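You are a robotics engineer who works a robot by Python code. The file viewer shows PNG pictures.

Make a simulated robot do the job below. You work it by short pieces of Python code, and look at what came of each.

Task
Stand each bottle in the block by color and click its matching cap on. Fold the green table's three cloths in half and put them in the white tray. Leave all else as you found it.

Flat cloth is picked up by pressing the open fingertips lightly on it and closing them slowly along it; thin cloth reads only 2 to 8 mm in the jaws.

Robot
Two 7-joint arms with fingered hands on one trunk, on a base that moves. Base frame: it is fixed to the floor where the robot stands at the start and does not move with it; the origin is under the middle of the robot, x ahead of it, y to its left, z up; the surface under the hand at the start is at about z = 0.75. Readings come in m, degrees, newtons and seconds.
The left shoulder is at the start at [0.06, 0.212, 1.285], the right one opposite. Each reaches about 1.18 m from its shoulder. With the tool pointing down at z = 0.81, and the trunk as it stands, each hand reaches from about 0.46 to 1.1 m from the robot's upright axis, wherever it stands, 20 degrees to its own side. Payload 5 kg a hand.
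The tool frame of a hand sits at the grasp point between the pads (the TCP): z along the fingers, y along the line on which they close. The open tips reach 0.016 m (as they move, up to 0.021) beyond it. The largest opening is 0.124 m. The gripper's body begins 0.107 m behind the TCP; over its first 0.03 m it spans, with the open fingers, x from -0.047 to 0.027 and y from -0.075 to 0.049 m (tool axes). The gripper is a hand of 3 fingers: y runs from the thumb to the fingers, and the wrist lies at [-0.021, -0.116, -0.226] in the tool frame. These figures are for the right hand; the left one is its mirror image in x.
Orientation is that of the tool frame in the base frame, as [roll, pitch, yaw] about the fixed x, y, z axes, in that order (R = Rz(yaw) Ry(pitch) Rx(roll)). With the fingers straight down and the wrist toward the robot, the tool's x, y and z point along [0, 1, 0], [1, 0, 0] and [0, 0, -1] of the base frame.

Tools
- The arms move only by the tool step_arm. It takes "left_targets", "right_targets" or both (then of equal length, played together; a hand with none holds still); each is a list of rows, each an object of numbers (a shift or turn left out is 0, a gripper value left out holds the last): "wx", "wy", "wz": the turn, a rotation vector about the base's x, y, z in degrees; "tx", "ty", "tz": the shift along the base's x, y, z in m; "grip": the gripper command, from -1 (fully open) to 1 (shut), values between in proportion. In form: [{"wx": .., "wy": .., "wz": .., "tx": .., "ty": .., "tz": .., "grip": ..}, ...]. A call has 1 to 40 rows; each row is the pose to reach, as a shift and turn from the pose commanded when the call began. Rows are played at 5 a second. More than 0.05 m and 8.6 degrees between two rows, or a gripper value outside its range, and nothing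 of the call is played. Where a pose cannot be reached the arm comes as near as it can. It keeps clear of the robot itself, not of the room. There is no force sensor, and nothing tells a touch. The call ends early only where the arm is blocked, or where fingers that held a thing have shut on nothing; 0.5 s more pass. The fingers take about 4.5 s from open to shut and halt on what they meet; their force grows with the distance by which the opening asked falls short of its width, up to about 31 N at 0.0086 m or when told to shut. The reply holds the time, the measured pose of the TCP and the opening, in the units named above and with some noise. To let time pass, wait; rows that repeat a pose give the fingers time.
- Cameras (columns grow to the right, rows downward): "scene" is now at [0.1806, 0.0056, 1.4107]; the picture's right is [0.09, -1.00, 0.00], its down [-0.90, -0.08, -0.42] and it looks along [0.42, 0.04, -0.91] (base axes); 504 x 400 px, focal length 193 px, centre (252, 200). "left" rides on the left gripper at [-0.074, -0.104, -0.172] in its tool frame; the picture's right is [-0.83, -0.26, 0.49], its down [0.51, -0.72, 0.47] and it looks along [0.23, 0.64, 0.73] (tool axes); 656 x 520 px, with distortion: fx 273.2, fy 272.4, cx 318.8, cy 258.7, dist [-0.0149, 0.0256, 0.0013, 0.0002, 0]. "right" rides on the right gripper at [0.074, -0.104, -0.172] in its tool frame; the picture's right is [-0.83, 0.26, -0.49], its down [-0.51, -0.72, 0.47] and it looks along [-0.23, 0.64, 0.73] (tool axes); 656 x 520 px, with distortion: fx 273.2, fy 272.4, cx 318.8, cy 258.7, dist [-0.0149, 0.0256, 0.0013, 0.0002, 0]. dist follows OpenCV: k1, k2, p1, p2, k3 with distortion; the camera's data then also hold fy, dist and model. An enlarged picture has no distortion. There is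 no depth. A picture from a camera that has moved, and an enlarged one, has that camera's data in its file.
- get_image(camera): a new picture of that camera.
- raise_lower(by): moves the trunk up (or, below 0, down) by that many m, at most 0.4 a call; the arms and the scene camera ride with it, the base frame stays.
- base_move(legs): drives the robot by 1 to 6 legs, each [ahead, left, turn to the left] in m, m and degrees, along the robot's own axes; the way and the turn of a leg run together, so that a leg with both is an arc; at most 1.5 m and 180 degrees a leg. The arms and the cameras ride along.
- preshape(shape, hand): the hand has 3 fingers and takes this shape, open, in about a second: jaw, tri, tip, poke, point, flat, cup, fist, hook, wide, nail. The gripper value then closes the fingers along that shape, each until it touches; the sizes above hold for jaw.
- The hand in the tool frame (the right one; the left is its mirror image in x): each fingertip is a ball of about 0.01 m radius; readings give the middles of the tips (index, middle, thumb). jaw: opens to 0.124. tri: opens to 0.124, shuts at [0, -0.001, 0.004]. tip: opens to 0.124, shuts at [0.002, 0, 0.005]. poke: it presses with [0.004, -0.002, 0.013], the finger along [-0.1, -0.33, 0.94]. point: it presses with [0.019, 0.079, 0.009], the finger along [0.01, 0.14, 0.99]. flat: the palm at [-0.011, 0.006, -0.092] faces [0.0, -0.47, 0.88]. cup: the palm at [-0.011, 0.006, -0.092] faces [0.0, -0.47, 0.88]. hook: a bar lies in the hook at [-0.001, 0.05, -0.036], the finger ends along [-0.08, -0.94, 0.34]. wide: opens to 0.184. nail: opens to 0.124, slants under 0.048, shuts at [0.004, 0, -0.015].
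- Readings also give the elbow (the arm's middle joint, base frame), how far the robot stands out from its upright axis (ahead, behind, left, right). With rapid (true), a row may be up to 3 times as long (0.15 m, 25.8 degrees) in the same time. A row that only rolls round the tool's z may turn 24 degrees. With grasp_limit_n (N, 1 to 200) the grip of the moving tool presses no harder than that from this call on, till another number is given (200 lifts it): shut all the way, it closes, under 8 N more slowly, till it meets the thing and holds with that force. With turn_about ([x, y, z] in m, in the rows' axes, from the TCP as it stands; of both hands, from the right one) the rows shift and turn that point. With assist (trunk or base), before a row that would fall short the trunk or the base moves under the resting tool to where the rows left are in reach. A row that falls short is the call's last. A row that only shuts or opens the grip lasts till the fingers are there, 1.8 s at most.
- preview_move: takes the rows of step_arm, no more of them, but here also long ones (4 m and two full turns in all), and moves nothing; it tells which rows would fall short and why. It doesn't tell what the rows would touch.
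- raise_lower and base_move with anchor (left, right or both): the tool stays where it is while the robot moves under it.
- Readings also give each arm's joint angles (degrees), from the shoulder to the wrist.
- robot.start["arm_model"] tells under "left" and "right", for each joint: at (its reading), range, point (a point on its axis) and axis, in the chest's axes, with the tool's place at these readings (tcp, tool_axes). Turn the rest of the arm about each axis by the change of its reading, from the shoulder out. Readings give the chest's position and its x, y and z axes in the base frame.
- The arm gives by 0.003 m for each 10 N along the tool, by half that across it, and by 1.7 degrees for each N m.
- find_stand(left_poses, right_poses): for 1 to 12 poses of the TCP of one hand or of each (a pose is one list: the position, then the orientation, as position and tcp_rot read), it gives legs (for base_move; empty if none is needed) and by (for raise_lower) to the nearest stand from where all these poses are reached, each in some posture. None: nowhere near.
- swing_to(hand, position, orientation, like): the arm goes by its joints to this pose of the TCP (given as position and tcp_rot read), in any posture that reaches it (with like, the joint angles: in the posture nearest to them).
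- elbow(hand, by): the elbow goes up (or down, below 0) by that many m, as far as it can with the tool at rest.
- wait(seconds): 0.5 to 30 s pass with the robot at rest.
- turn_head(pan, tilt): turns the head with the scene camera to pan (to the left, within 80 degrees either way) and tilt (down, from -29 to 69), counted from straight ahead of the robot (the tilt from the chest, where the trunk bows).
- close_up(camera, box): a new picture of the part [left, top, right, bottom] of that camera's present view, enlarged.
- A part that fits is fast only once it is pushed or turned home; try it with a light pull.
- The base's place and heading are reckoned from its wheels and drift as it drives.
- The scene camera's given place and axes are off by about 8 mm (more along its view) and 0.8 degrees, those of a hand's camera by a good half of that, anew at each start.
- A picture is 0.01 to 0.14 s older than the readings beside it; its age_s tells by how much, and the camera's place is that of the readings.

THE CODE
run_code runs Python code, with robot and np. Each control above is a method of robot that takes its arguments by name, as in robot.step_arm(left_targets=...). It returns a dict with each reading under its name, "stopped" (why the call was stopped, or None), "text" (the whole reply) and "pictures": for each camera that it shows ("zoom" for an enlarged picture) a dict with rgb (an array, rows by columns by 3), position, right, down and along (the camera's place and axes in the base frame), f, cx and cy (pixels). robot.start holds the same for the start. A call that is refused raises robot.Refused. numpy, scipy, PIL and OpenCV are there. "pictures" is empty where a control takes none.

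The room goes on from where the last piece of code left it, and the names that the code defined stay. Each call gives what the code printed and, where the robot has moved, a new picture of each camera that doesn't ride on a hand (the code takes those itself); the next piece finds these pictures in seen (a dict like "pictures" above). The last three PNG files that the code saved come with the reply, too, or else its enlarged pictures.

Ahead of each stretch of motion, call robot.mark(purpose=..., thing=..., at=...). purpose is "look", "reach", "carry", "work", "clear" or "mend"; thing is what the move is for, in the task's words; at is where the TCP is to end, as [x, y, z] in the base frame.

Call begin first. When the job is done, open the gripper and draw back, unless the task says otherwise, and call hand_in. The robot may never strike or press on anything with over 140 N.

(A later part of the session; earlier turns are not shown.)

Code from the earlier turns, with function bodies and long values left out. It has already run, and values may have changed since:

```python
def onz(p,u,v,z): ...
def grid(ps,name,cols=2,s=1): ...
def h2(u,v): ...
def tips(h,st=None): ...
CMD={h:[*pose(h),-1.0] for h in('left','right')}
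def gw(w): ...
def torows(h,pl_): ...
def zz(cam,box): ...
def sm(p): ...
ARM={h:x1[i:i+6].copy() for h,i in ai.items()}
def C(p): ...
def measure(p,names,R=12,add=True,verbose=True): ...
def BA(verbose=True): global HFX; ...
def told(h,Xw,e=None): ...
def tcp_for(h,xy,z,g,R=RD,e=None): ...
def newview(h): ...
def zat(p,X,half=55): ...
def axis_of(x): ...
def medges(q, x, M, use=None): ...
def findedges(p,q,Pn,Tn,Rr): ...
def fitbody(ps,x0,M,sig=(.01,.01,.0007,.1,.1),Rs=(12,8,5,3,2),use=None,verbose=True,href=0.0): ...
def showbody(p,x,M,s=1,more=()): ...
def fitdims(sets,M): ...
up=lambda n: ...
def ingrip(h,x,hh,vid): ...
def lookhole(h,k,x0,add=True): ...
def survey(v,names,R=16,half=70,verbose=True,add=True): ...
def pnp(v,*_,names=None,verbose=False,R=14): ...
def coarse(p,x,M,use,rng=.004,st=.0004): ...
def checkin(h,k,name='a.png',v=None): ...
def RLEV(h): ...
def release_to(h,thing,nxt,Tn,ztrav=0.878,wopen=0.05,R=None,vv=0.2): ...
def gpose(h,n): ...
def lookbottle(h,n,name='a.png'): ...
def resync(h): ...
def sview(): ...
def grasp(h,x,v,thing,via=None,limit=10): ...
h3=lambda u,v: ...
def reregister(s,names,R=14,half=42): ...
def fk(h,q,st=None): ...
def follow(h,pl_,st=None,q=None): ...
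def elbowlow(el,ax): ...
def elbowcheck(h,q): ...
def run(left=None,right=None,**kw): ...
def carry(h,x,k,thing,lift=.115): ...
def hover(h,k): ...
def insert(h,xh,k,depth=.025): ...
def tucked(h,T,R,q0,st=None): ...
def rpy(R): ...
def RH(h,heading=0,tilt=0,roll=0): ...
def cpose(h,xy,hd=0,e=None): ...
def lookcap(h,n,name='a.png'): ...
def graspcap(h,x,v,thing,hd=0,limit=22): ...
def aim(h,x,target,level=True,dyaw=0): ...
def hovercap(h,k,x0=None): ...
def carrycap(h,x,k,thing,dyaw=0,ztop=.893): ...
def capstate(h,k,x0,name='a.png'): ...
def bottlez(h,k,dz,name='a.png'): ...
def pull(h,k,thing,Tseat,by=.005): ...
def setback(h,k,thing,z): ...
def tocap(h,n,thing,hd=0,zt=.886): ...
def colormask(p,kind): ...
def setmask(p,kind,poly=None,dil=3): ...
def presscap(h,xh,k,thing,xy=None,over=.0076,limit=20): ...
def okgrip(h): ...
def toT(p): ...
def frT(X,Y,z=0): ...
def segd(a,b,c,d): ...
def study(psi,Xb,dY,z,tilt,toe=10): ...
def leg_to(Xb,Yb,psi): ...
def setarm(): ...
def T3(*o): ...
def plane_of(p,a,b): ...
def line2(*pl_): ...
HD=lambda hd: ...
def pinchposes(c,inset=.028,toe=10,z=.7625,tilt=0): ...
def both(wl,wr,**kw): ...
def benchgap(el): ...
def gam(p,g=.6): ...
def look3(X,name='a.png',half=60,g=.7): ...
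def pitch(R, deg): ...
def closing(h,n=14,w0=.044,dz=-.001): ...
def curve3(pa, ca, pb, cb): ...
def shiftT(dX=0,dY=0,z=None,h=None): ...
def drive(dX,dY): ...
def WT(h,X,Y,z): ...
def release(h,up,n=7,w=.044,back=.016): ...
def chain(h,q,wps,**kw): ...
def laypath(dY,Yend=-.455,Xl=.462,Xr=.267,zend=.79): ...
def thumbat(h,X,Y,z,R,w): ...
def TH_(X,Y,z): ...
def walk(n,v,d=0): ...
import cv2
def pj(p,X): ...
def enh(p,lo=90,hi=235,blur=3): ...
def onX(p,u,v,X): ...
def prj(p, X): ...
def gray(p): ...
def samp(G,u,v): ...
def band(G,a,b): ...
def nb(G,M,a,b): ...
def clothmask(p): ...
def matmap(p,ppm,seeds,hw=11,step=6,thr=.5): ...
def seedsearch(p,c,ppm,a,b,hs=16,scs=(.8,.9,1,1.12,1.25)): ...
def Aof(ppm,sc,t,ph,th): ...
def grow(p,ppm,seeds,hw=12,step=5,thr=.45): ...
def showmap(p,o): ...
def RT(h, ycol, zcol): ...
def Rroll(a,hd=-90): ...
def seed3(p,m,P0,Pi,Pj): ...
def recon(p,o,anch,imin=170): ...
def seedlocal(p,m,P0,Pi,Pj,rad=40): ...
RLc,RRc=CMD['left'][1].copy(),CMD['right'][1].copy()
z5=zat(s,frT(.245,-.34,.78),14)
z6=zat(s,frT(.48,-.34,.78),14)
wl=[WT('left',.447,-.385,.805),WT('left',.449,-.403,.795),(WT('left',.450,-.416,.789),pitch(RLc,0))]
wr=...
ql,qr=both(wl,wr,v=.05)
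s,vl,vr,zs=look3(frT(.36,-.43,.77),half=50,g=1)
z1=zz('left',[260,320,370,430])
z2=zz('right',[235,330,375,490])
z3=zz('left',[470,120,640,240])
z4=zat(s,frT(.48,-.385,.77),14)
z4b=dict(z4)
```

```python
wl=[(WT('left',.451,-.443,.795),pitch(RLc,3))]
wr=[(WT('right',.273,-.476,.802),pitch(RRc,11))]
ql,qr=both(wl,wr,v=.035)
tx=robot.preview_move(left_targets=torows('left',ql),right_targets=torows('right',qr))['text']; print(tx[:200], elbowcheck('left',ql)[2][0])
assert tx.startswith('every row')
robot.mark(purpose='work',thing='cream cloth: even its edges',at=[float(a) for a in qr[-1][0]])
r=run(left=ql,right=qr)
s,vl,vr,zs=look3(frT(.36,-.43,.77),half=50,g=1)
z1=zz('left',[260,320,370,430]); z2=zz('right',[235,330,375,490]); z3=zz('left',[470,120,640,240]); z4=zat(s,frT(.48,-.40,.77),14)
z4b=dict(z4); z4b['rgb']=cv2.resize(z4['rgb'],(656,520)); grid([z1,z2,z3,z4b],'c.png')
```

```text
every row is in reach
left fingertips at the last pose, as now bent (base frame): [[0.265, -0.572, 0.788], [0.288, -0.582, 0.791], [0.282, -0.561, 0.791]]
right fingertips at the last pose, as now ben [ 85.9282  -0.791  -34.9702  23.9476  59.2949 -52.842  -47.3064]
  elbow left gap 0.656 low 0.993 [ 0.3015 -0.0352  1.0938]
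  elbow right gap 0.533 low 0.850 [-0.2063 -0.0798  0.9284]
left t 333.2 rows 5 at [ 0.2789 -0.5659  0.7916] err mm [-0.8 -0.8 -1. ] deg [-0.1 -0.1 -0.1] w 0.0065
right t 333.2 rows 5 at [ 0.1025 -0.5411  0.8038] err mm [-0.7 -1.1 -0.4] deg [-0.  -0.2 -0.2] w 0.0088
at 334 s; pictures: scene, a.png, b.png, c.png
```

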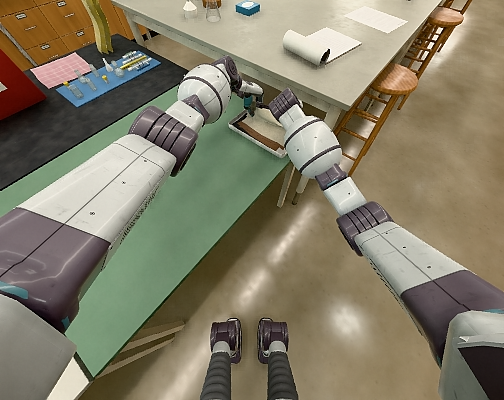

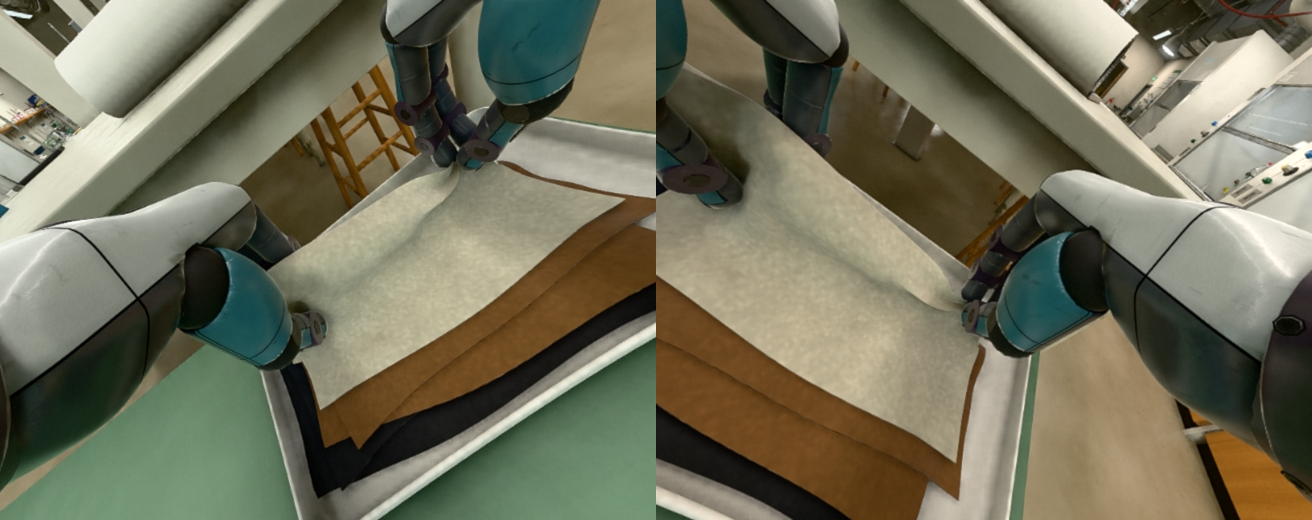

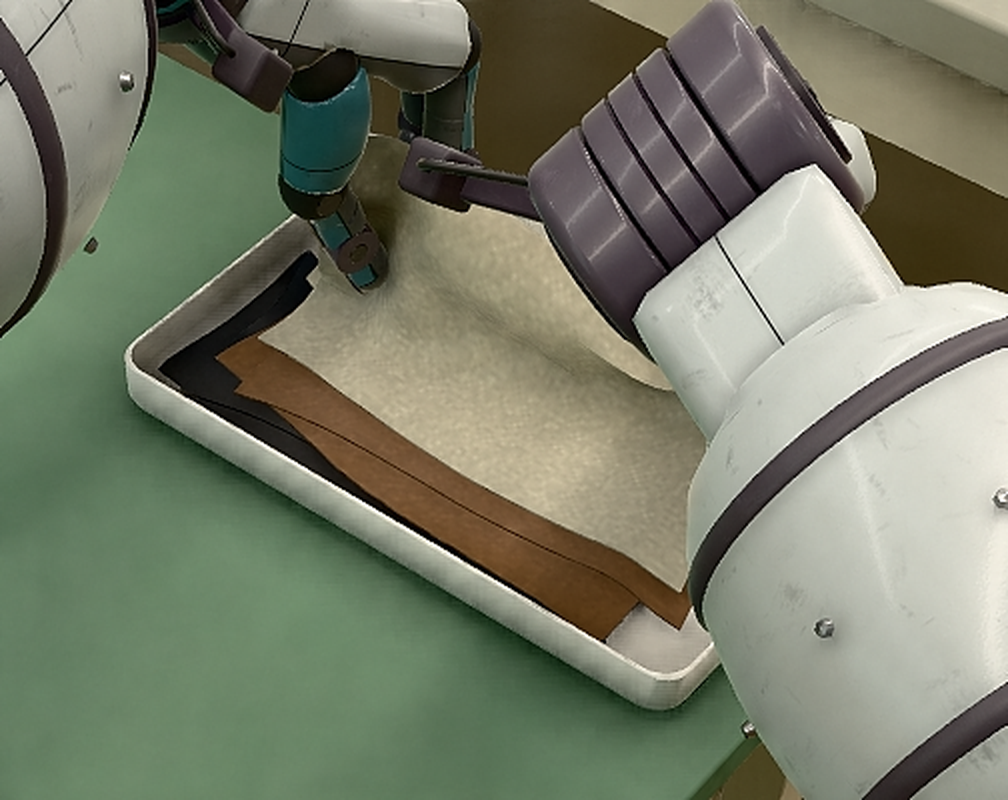

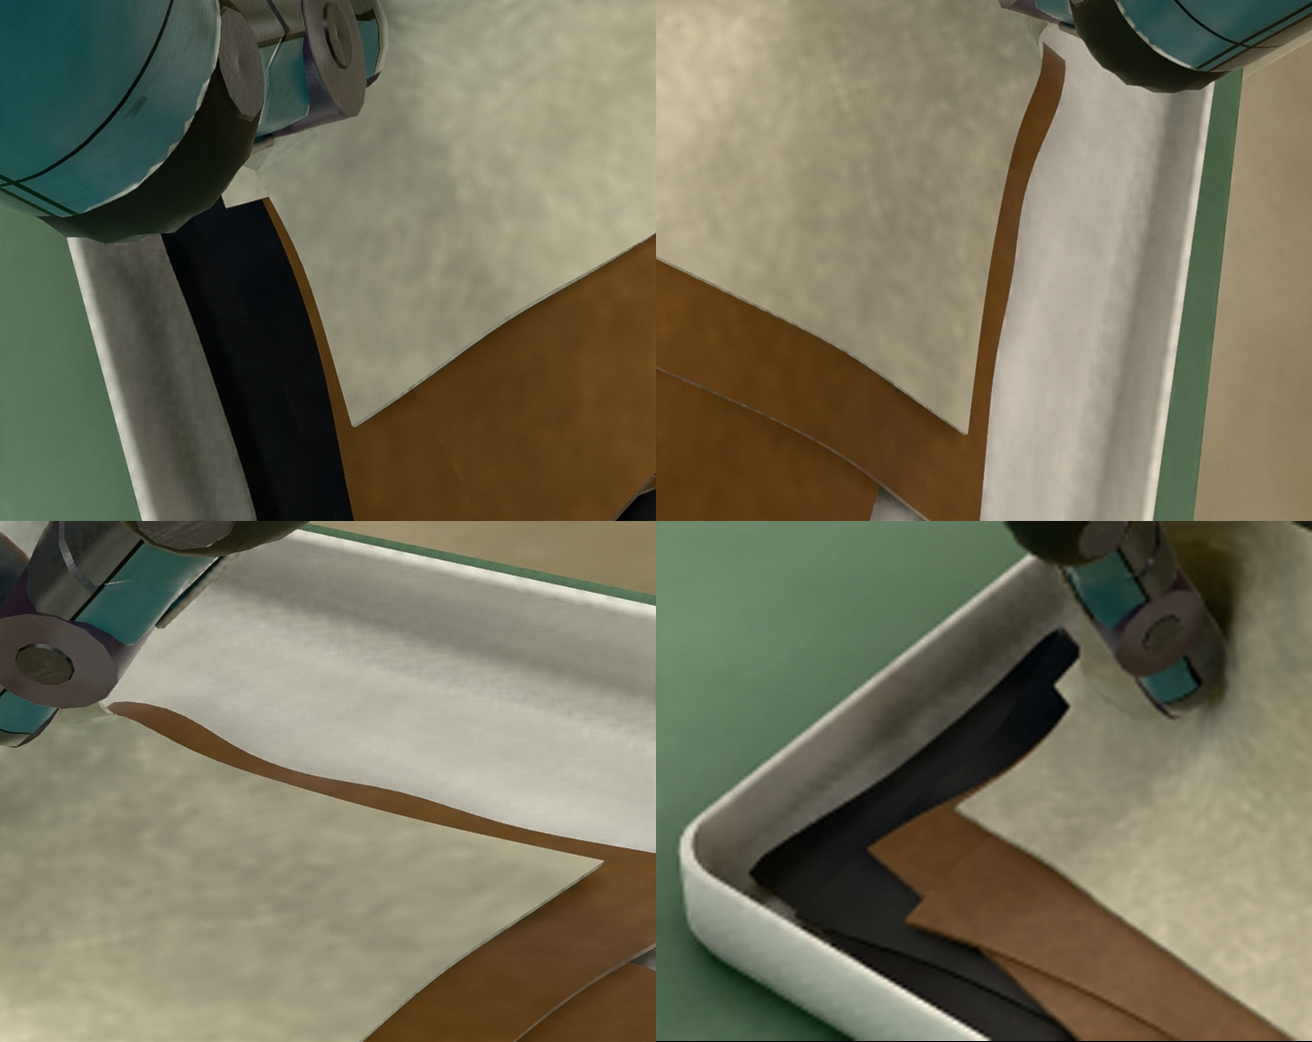

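```python
print('second',T3((z1,226,208),(z4,305,127)),'top',T3((z1,353,426),(z4,231,221)))
wl=[(WT('left',.450,-.425,.862),RLc),WT('left',.448,-.20,.858),WT('left',.448,-.19,.822),WT('left',.448,-.232,.786),WT('left',.448,-.26,.7675)]
wr=[(WT('right',.272,-.43,.908),RRc),WT('right',.270,-.20,.904),WT('right',.270,-.19,.868),WT('right',.270,-.245,.828),(WT('right',.270,-.285,.806),pitch(RRc,5))]
ql,qr=both(wl[:2],wr[:2],v=.13,rnd=.03)
a,b=both(wl,wr,v=.11,rnd=.025)
ql,qr=a,b
d=[float(np.linalg.norm(a[0]+ARM['left'][:3]-b[0]-ARM['right'][:3])) for a,b in zip(ql,qr)]; print(len(ql),max(d),min(d))
print(np.round([np.r_[toT(a[0]+ARM['left'][:3])[1:],toT(b[0]+ARM['right'][:3])[1:]] for a,b in zip(ql,qr)],3))
print(robot.preview_move(left_targets=torows('left',ql),right_targets=torows('right',qr))['text'][:60])
```

```text
second (array([ 0.4879, -0.4382,  0.7677]), array([0.6, 0.6])) top (array([ 0.4845, -0.3984,  0.7599]), array([0.5, 0.5]))
24 0.1860254084050354 0.17978595991777968
[[-0.441  0.804 -0.471  0.813]
 [-0.436  0.821 -0.463  0.833]
 [-0.431  0.84  -0.454  0.853]
 [-0.423  0.853 -0.445  0.873]
 [-0.41   0.861 -0.436  0.892]
 [-0.392  0.861 -0.422  0.904]
 [-0.373  0.861 -0.403  0.908]
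 [-0.355  0.861 -0.381  0.907]
 [-0.336  0.86  -0.359  0.907]
 [-0.317  0.86  -0.337  0.906]
 [-0.299  0.86  -0.315  0.906]
 [-0.28   0.859 -0.293  0.906]
 [-0.261  0.859 -0.271  0.905]
 [-0.243  0.859 -0.249  0.905]
 [-0.224  0.858 -0.228  0.904]
 [-0.207  0.856 -0.207  0.902]
 [-0.197  0.845 -0.196  0.888]
 [-0.194  0.828 -0.195  0.869]
 [-0.201  0.813 -0.208  0.855]
 [-0.214  0.801 -0.226  0.842]
 [-0.229  0.789 -0.244  0.83 ]
 [-0.244  0.778 -0.263  0.818]
 [-0.255  0.771 -0.278  0.81 ]
 [-0.26   0.768 -0.285  0.806]]
every row is in reach
left fingertips at the last pose, as n
at 334 s; pictures: scene
```

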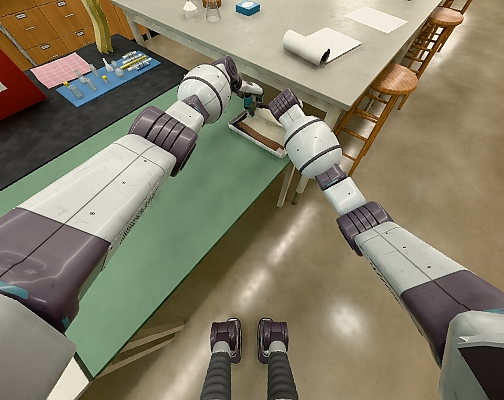

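```python
robot.mark(purpose='mend',thing='cream cloth: even the far corners on the table',at=[float(a) for a in ql[-1][0]])
r=run(left=ql,right=qr)
print([toT(t+ARM['left'][:3]) for t in tips('left')])
s,vl,vr,zs=look3(frT(.38,-.24,.77),half=50,g=1)
z1=zz('left',[240,290,390,440]); z4=zat(s,frT(.47,-.235,.76),16); z4b=dict(z4); z4b['rgb']=cv2.resize(z4['rgb'],(656,520)); grid([z1,z4b],'c.png')
```

```text
elbow left gap 0.663 low 0.879 [0.4284 0.1396 0.9599]
  elbow right gap 0.505 low 0.808 [-0.202  -0.0175  0.881 ]
left t 338.9 rows 24 at [ 0.336  -0.3922  0.7649] err mm [-0.8 -1.  -0.2] deg [0.1 0.1 0. ] w 0.0065
right t 338.9 rows 24 at [ 0.1623 -0.3598  0.8077] err mm [-0.6 -1.3 -0.5] deg [-0.1  0.  -0.2] w 0.0088
[array([ 0.4359, -0.2713,  0.7627]), array([ 0.4617, -0.2747,  0.7651]), array([ 0.4481, -0.2551,  0.7666])]
at 339 s; pictures: scene, a.png, b.png, c.png
```

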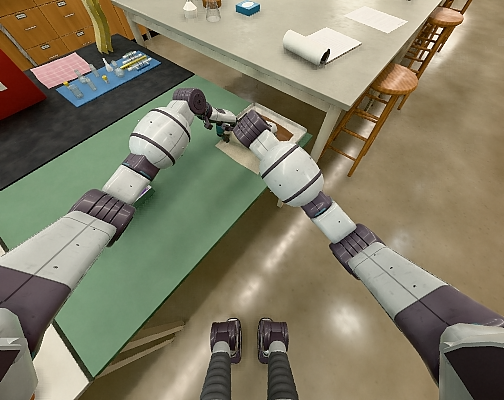

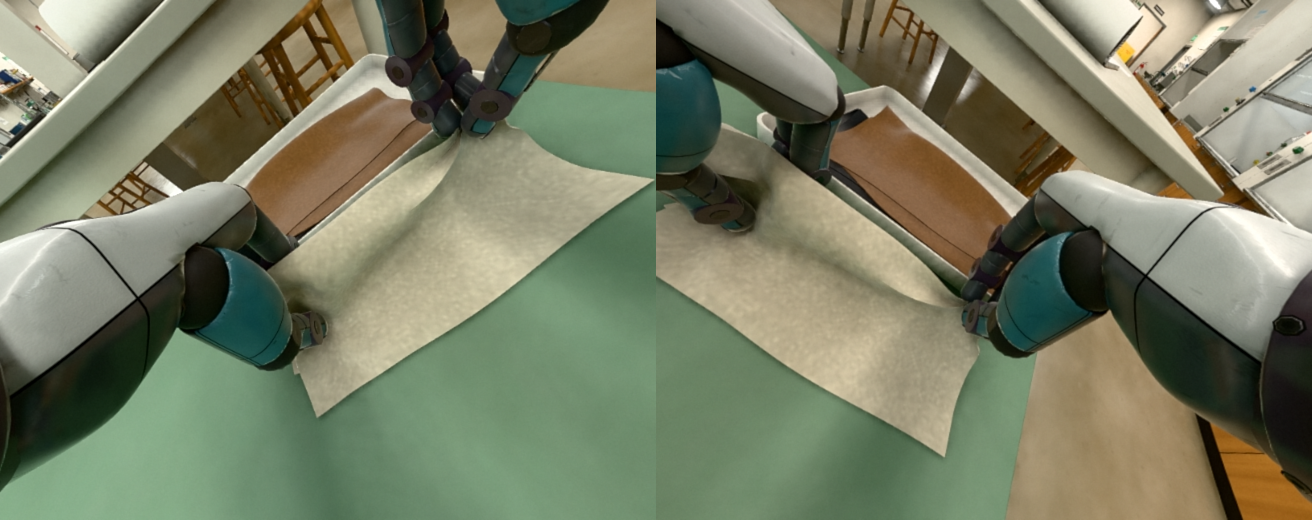

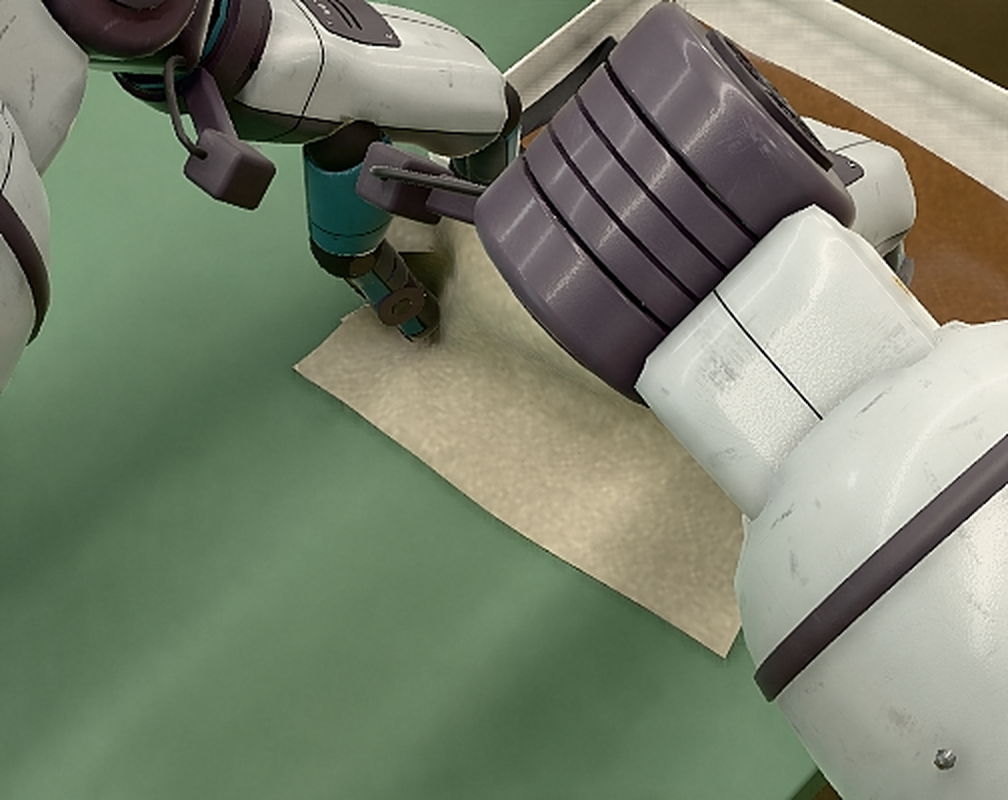

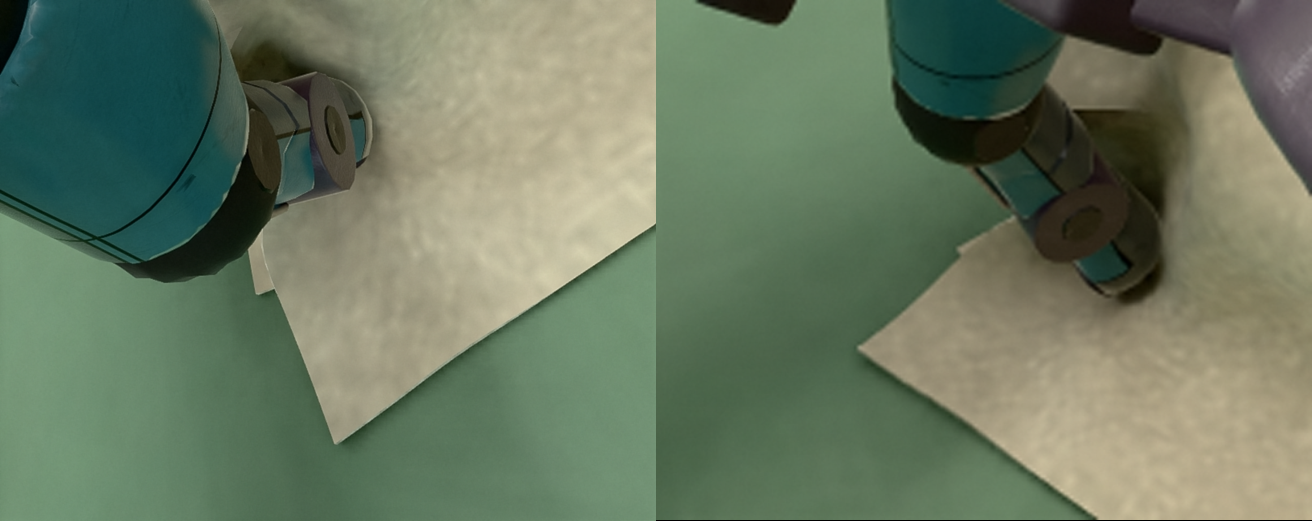

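```python
k=504/656
print('bottom far',T3((z1,256,294),(z4,301*k,249*k)),'top far',T3((z1,337,444),(z4,201*k,348*k)))
print('top near',T3((zs,*h2(725,658)),(vr,289,457)))
for u,v in((345,397),(375,378),(410,356),(460,324),(520,283)): print(toT(onz(C(vl),u,v,.750)))
# contrast picture, to see whether the bottom half's edge shows through
a=gray(vr); grid([enh(vl,140,215,1.5),enh(vr,140,215,1.5)],'a.png')
```

```text
bottom far (array([ 0.4803, -0.2378,  0.7563]), array([0.6, 0.6])) top far (array([ 0.4773, -0.2035,  0.7547]), array([1.2, 1.2]))
top near (array([ 0.231 , -0.2048,  0.7481]), array([0.2, 0.2]))
[ 0.4572 -0.2074  0.75  ]
[ 0.4325 -0.2057  0.75  ]
[ 0.4049 -0.2038  0.75  ]
[ 0.3673 -0.2015  0.75  ]
[ 0.3238 -0.2002  0.75  ]
at 339 s; pictures: a.png
```

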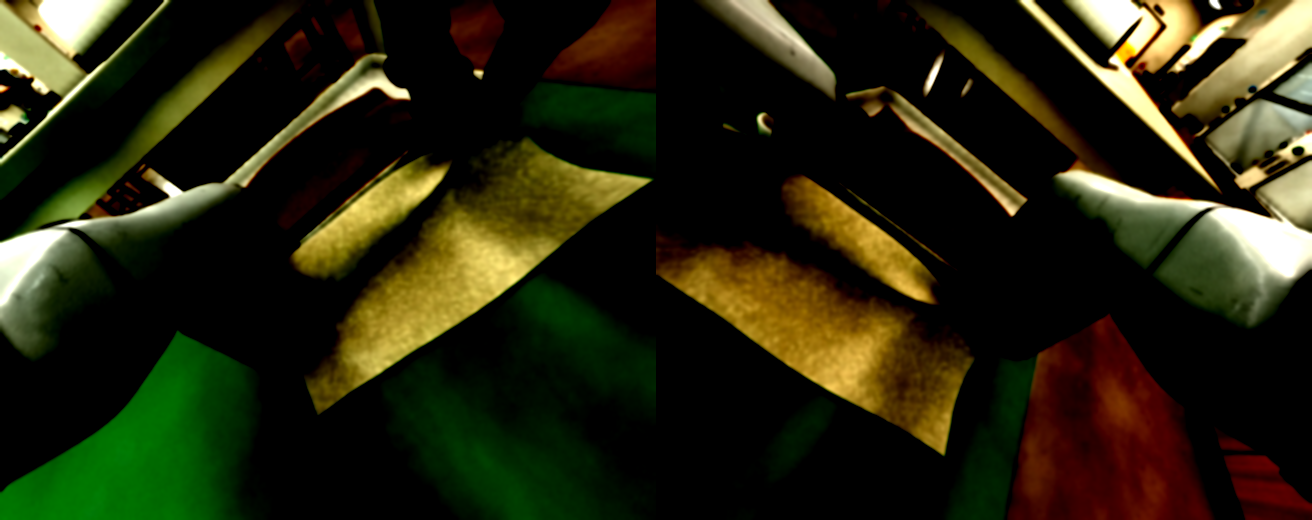

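```python
p0,R0,_=CMD['left']; d=R0[:,1].copy(); d[2]=0; d/=np.linalg.norm(d)
W=.032; ql=[]
for i,w_ in enumerate(np.linspace(.010,W,5)):
    f=i/4; ql.append([p0-d*.0115*f+[0,0,.004*min(1,f*2)],pitch(R0,-7*min(1,f*2)),gw(w_)])
p1=p0-d*.0115
ql+=[[p1+[0,0,.004],pitch(R0,-7),gw(W)],[p1+[0,0,.001],pitch(R0,-2),gw(W)],[p1+[0,0,-.002],pitch(R0,2),gw(W)],[p1+[0,0,-.004],pitch(R0,4),gw(W)]]
robot.mark(purpose='mend',thing='cream cloth: even the far corners',at=[float(a) for a in ql[-1][0]])
r=run(left=ql)
print([toT(t+ARM['left'][:3]) for t in tips('left')])
s,vl,vr,zs=look3(frT(.38,-.24,.77),half=50,g=1)
z1=zz('left',[240,290,390,440]); z4=zat(s,frT(.47,-.235,.76),16); z4b=dict(z4); z4b['rgb']=cv2.resize(z4['rgb'],(656,520)); grid([z1,z4b],'c.png')
```

```text
elbow left gap 0.844 low 0.872 [0.4363 0.1631 0.9492]
left t 341.2 rows 9 at [ 0.3425 -0.3821  0.7648] err mm [-0.1 -0.8  3.7] deg [ 0.3 -0.1  0.1] w 0.033
[array([ 0.4374, -0.2731,  0.7638]), array([ 0.4601, -0.2767,  0.7637]), array([ 0.4563, -0.2228,  0.7625])]
at 341 s; pictures: scene, a.png, b.png, c.png
```

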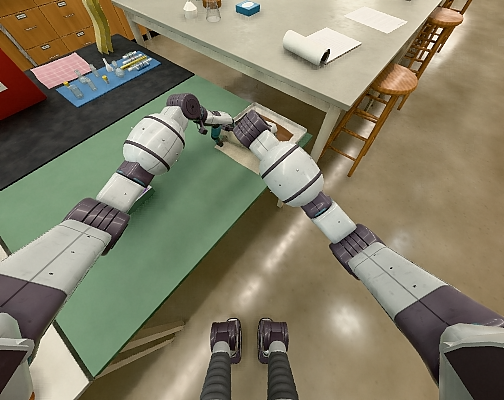

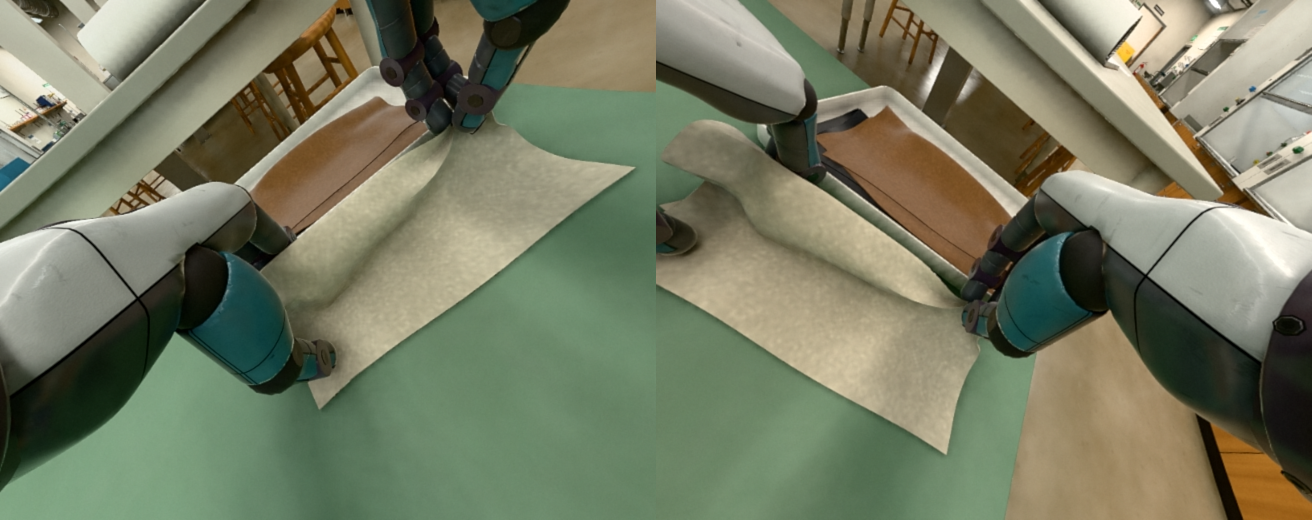

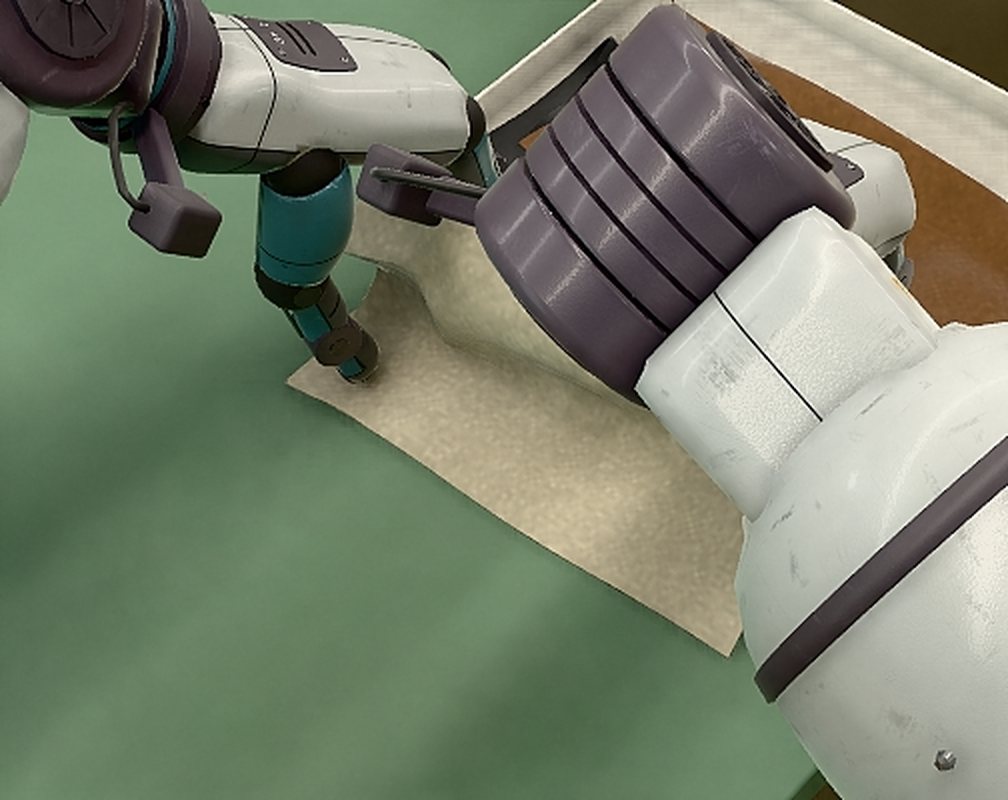

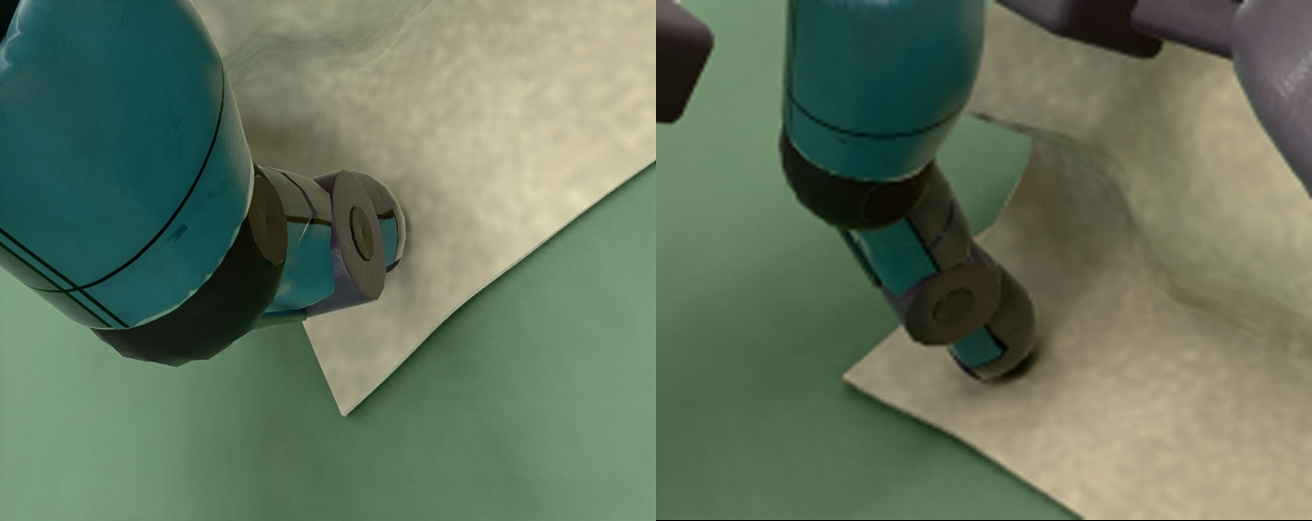

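```python
p1,R1,_=CMD['left']; n=11; ql=[]
for i in range(n):
    f=(i+1)/n; ql.append([p1+d*.0125*min(1,(i+.5)/n)+[0,0,-.0005*f],pitch(R1,-1.5*f),gw(W*(1-f))])
ql.append([p1+d*.0125+[0,0,-.0005],ql[-1][1],1.0])
r=run(left=ql,grasp_limit_n=20)
print([toT(t+ARM['left'][:3]) for t in tips('left')])
s,vl,vr,zs=look3(frT(.38,-.24,.77),half=50,g=1)
z1=zz('left',[240,290,390,440]); z4=zat(s,frT(.47,-.245,.76),16); z4b=dict(z4); z4b['rgb']=cv2.resize(z4['rgb'],(656,520)); grid([z1,z4b],'c.png')
```

```text
elbow left gap 0.871 low 0.872 [0.4285 0.1475 0.9547]
left t 344.1 rows 12 at [ 0.3364 -0.392   0.7632] err mm [0.1 0.1 2.6] deg [-0.1 -0.   0.1] w 0.0054
[array([ 0.4364, -0.2702,  0.7618]), array([ 0.4619, -0.2727,  0.7617]), array([ 0.4481, -0.2515,  0.7629])]
at 344 s; pictures: scene, a.png, b.png, c.png
```

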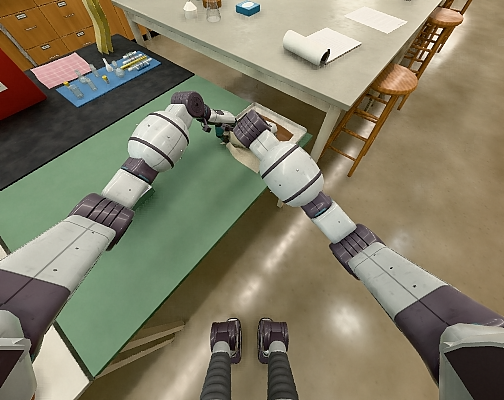

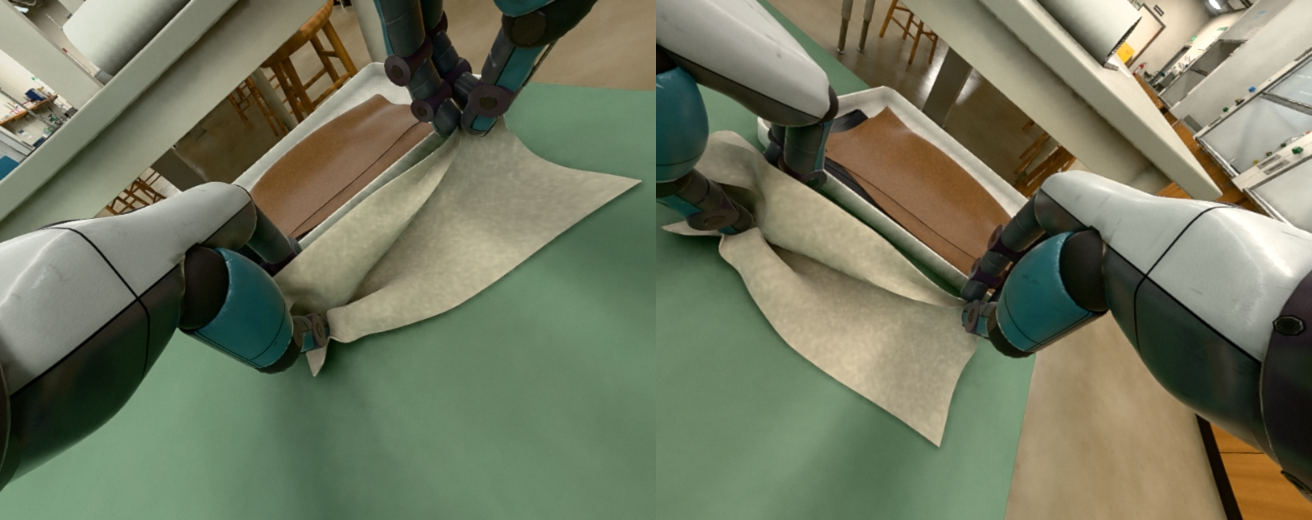

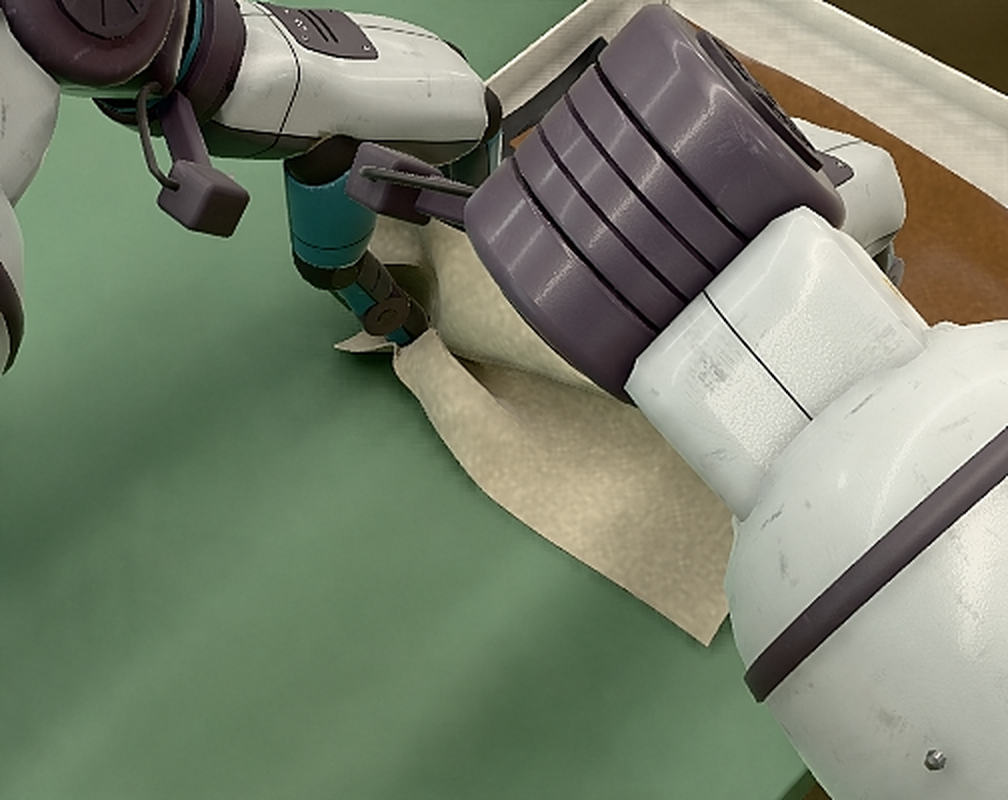

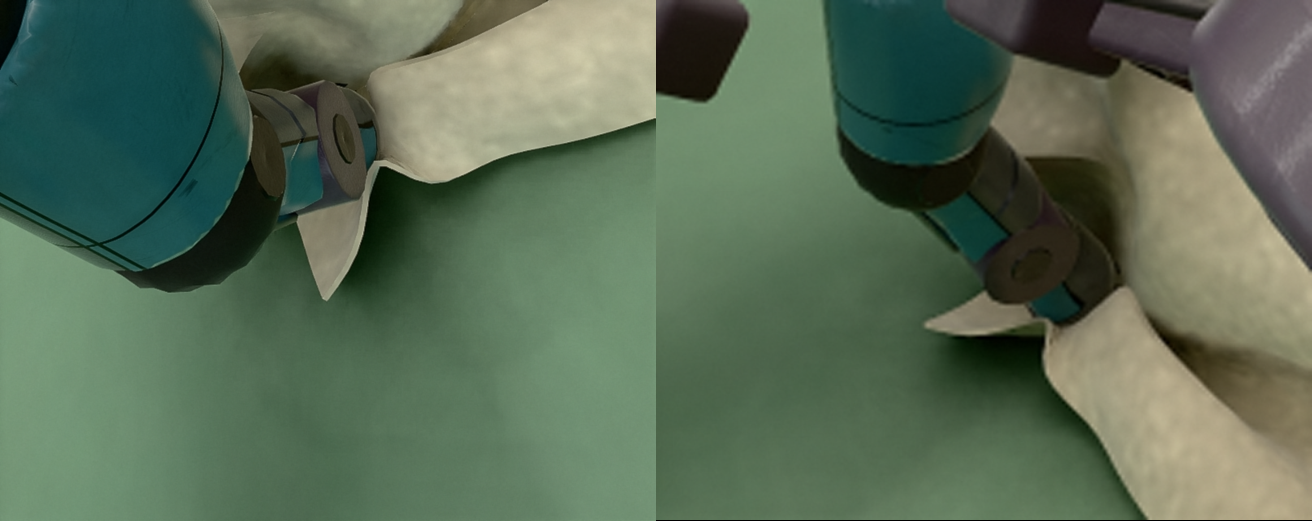

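```python
wl=[WT('left',.449,-.262,.785),(WT('left',.451,-.282,.806),RLc)]
wr=[WT('right',.270,-.290,.832),(WT('right',.269,-.312,.858),pitch(RRc,3))]
ql,qr=both(wl,wr,v=.05,rnd=.015)
robot.mark(purpose='carry',thing='cream cloth into the white tray',at=[float(a) for a in WT('right',.273,-.45,.80)])
r=run(left=ql,right=qr)
s,vl,vr,zs=look3(frT(.38,-.28,.79),half=50,g=1)
z1=zz('left',[240,270,400,420]); z2=zz('right',[0,110,200,300]); grid([z1,z2],'c.png')
```

```text
elbow left gap 0.840 low 0.879 [0.4268 0.1159 0.979 ]
  elbow right gap 0.559 low 0.817 [-0.2036 -0.0555  0.9086]
left t 346.6 rows 7 at [ 0.3325 -0.4137  0.8039] err mm [ 0.1 -0.7  0.3] deg [ 0.2 -0.1 -0. ] w 0.0051
right t 346.6 rows 7 at [ 0.1528 -0.3846  0.86  ] err mm [-0.3 -0.9 -0.2] deg [-0.1 -0.1 -0.1] w 0.0088
at 347 s; pictures: scene, a.png, b.png, c.png
```

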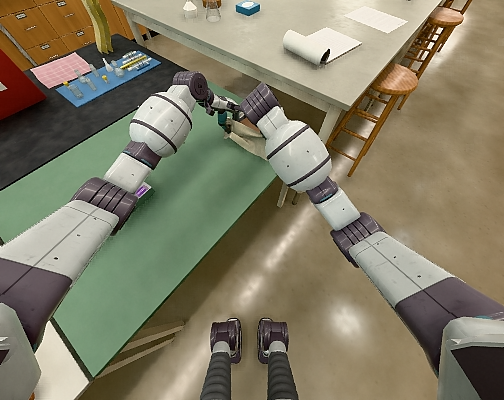

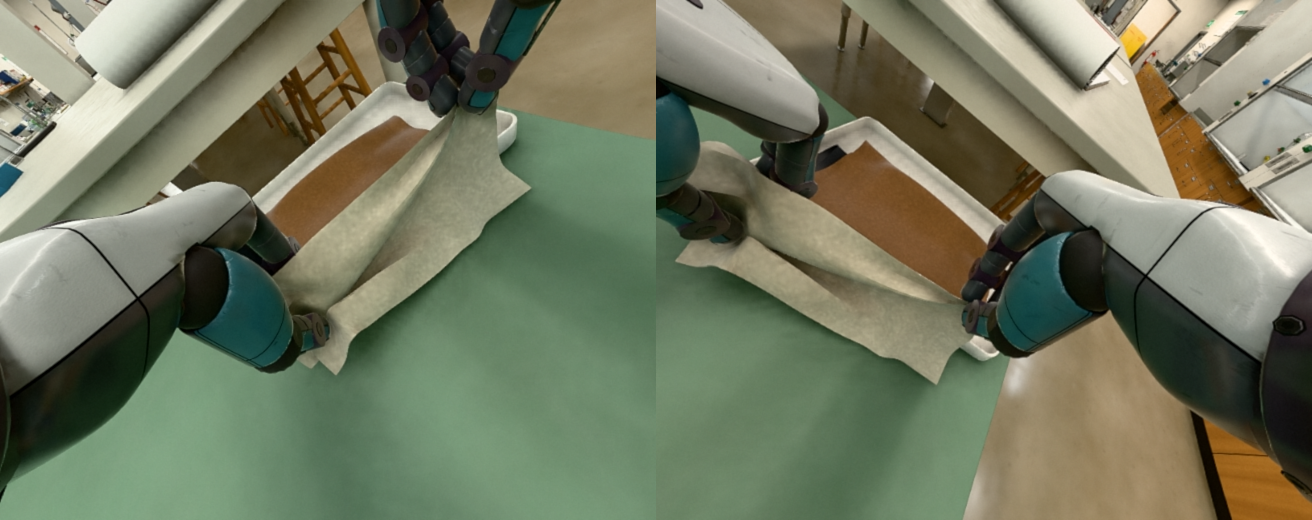

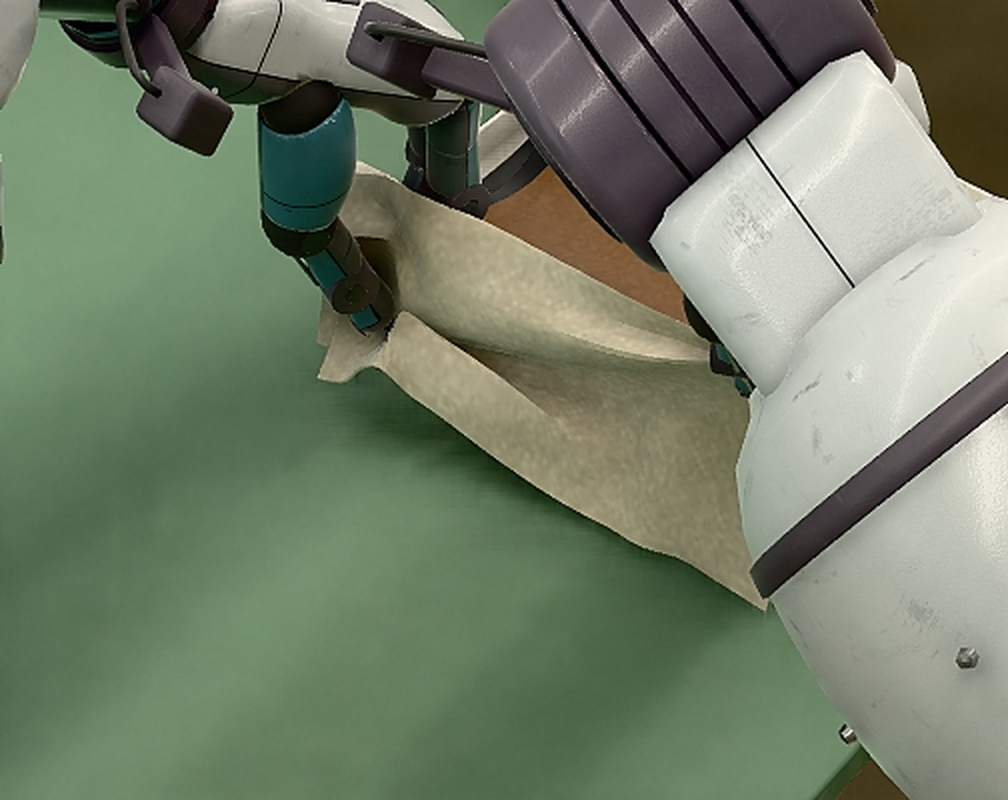

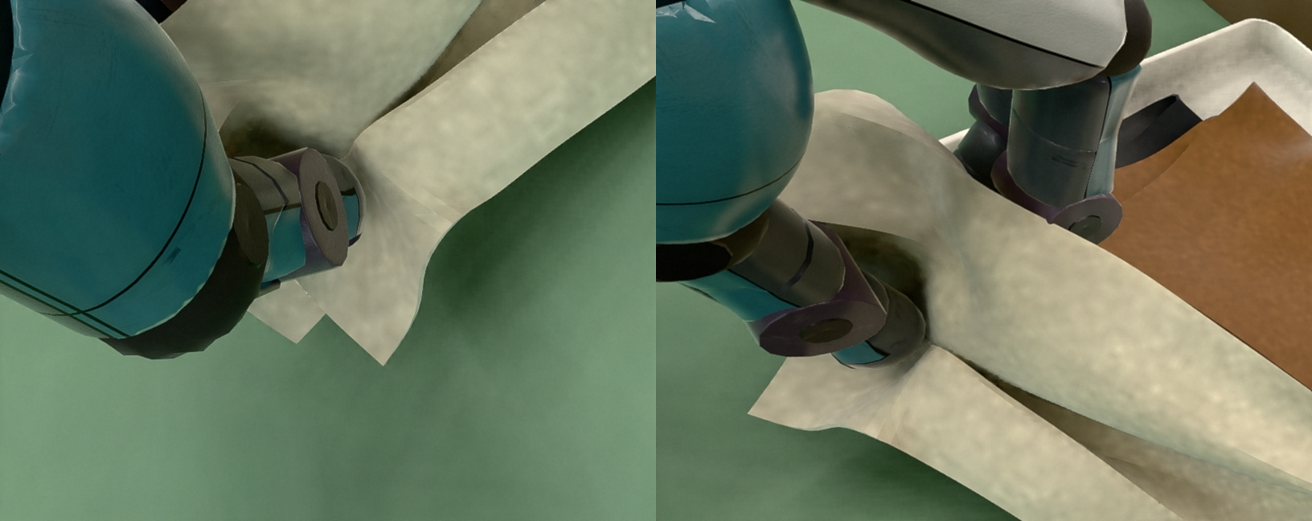

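```python
print('top far',T3((z1,384,365),(zs,*h2(317,378))),'bottom far',T3((z1,297,344),(zs,*h2(317,343))))
wl=[WT('left',.453,-.32,.807),WT('left',.453,-.358,.800),WT('left',.453,-.386,.782)]
wr=[(WT('right',.271,-.36,.856),pitch(RRc,4)),(WT('right',.274,-.412,.834),pitch(RRc,7)),(WT('right',.276,-.455,.801),pitch(RRc,10))]
ql,qr=both(wl,wr,v=.06,rnd=.02)
print([round(float(np.linalg.norm(a[0]+ARM['left'][:3]-b[0]-ARM['right'][:3])),3) for a,b in zip(ql,qr)])
print(np.round([np.r_[toT(a[0]+ARM['left'][:3])[1:],toT(b[0]+ARM['right'][:3])[1:]] for a,b in zip(ql,qr)],3))
robot.mark(purpose='carry',thing='cream cloth into the white tray',at=[float(a) for a in qr[-1][0]])
r=run(left=ql,right=qr)
s,vl,vr,zs=look3(frT(.36,-.43,.77),half=50,g=1)
z1=zz('left',[240,270,400,420]); z2=zz('right',[0,110,200,300]); grid([z1,z2],'c.png')
```

```text
top far (array([ 0.4613, -0.2465,  0.7778]), array([0.9, 0.9])) bottom far (array([ 0.479 , -0.2645,  0.7745]), array([0.7, 0.7]))
[0.192, 0.192, 0.193, 0.193, 0.193, 0.192, 0.192, 0.191, 0.191, 0.191, 0.19, 0.19, 0.191, 0.191]
[[-0.288  0.806 -0.322  0.858]
 [-0.297  0.806 -0.333  0.857]
 [-0.305  0.807 -0.345  0.856]
 [-0.313  0.806 -0.357  0.855]
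 [-0.321  0.806 -0.368  0.852]
 [-0.329  0.805 -0.379  0.848]
 [-0.338  0.804 -0.39   0.843]
 [-0.346  0.802 -0.4    0.839]
 [-0.354  0.8   -0.411  0.833]
 [-0.361  0.797 -0.421  0.827]
 [-0.368  0.793 -0.43   0.82 ]
 [-0.375  0.789 -0.439  0.813]
 [-0.382  0.784 -0.449  0.806]
 [-0.386  0.782 -0.455  0.801]]
  elbow left gap 0.724 low 0.903 [0.3528 0.0186 1.0316]
  elbow right gap 0.530 low 0.835 [-0.2142 -0.0832  0.9303]
left t 350.0 rows 14 at [ 0.2999 -0.5123  0.7797] err mm [-0.4 -0.4  0.1] deg [ 0.2 -0.2 -0. ] w 0.0051
right t 350.0 rows 14 at [ 0.1124 -0.5223  0.8028] err mm [-0.5 -1.2 -0.4] deg [ 0.3 -0.1 -0.1] w 0.0085
at 350 s; pictures: scene, a.png, b.png, c.png
```

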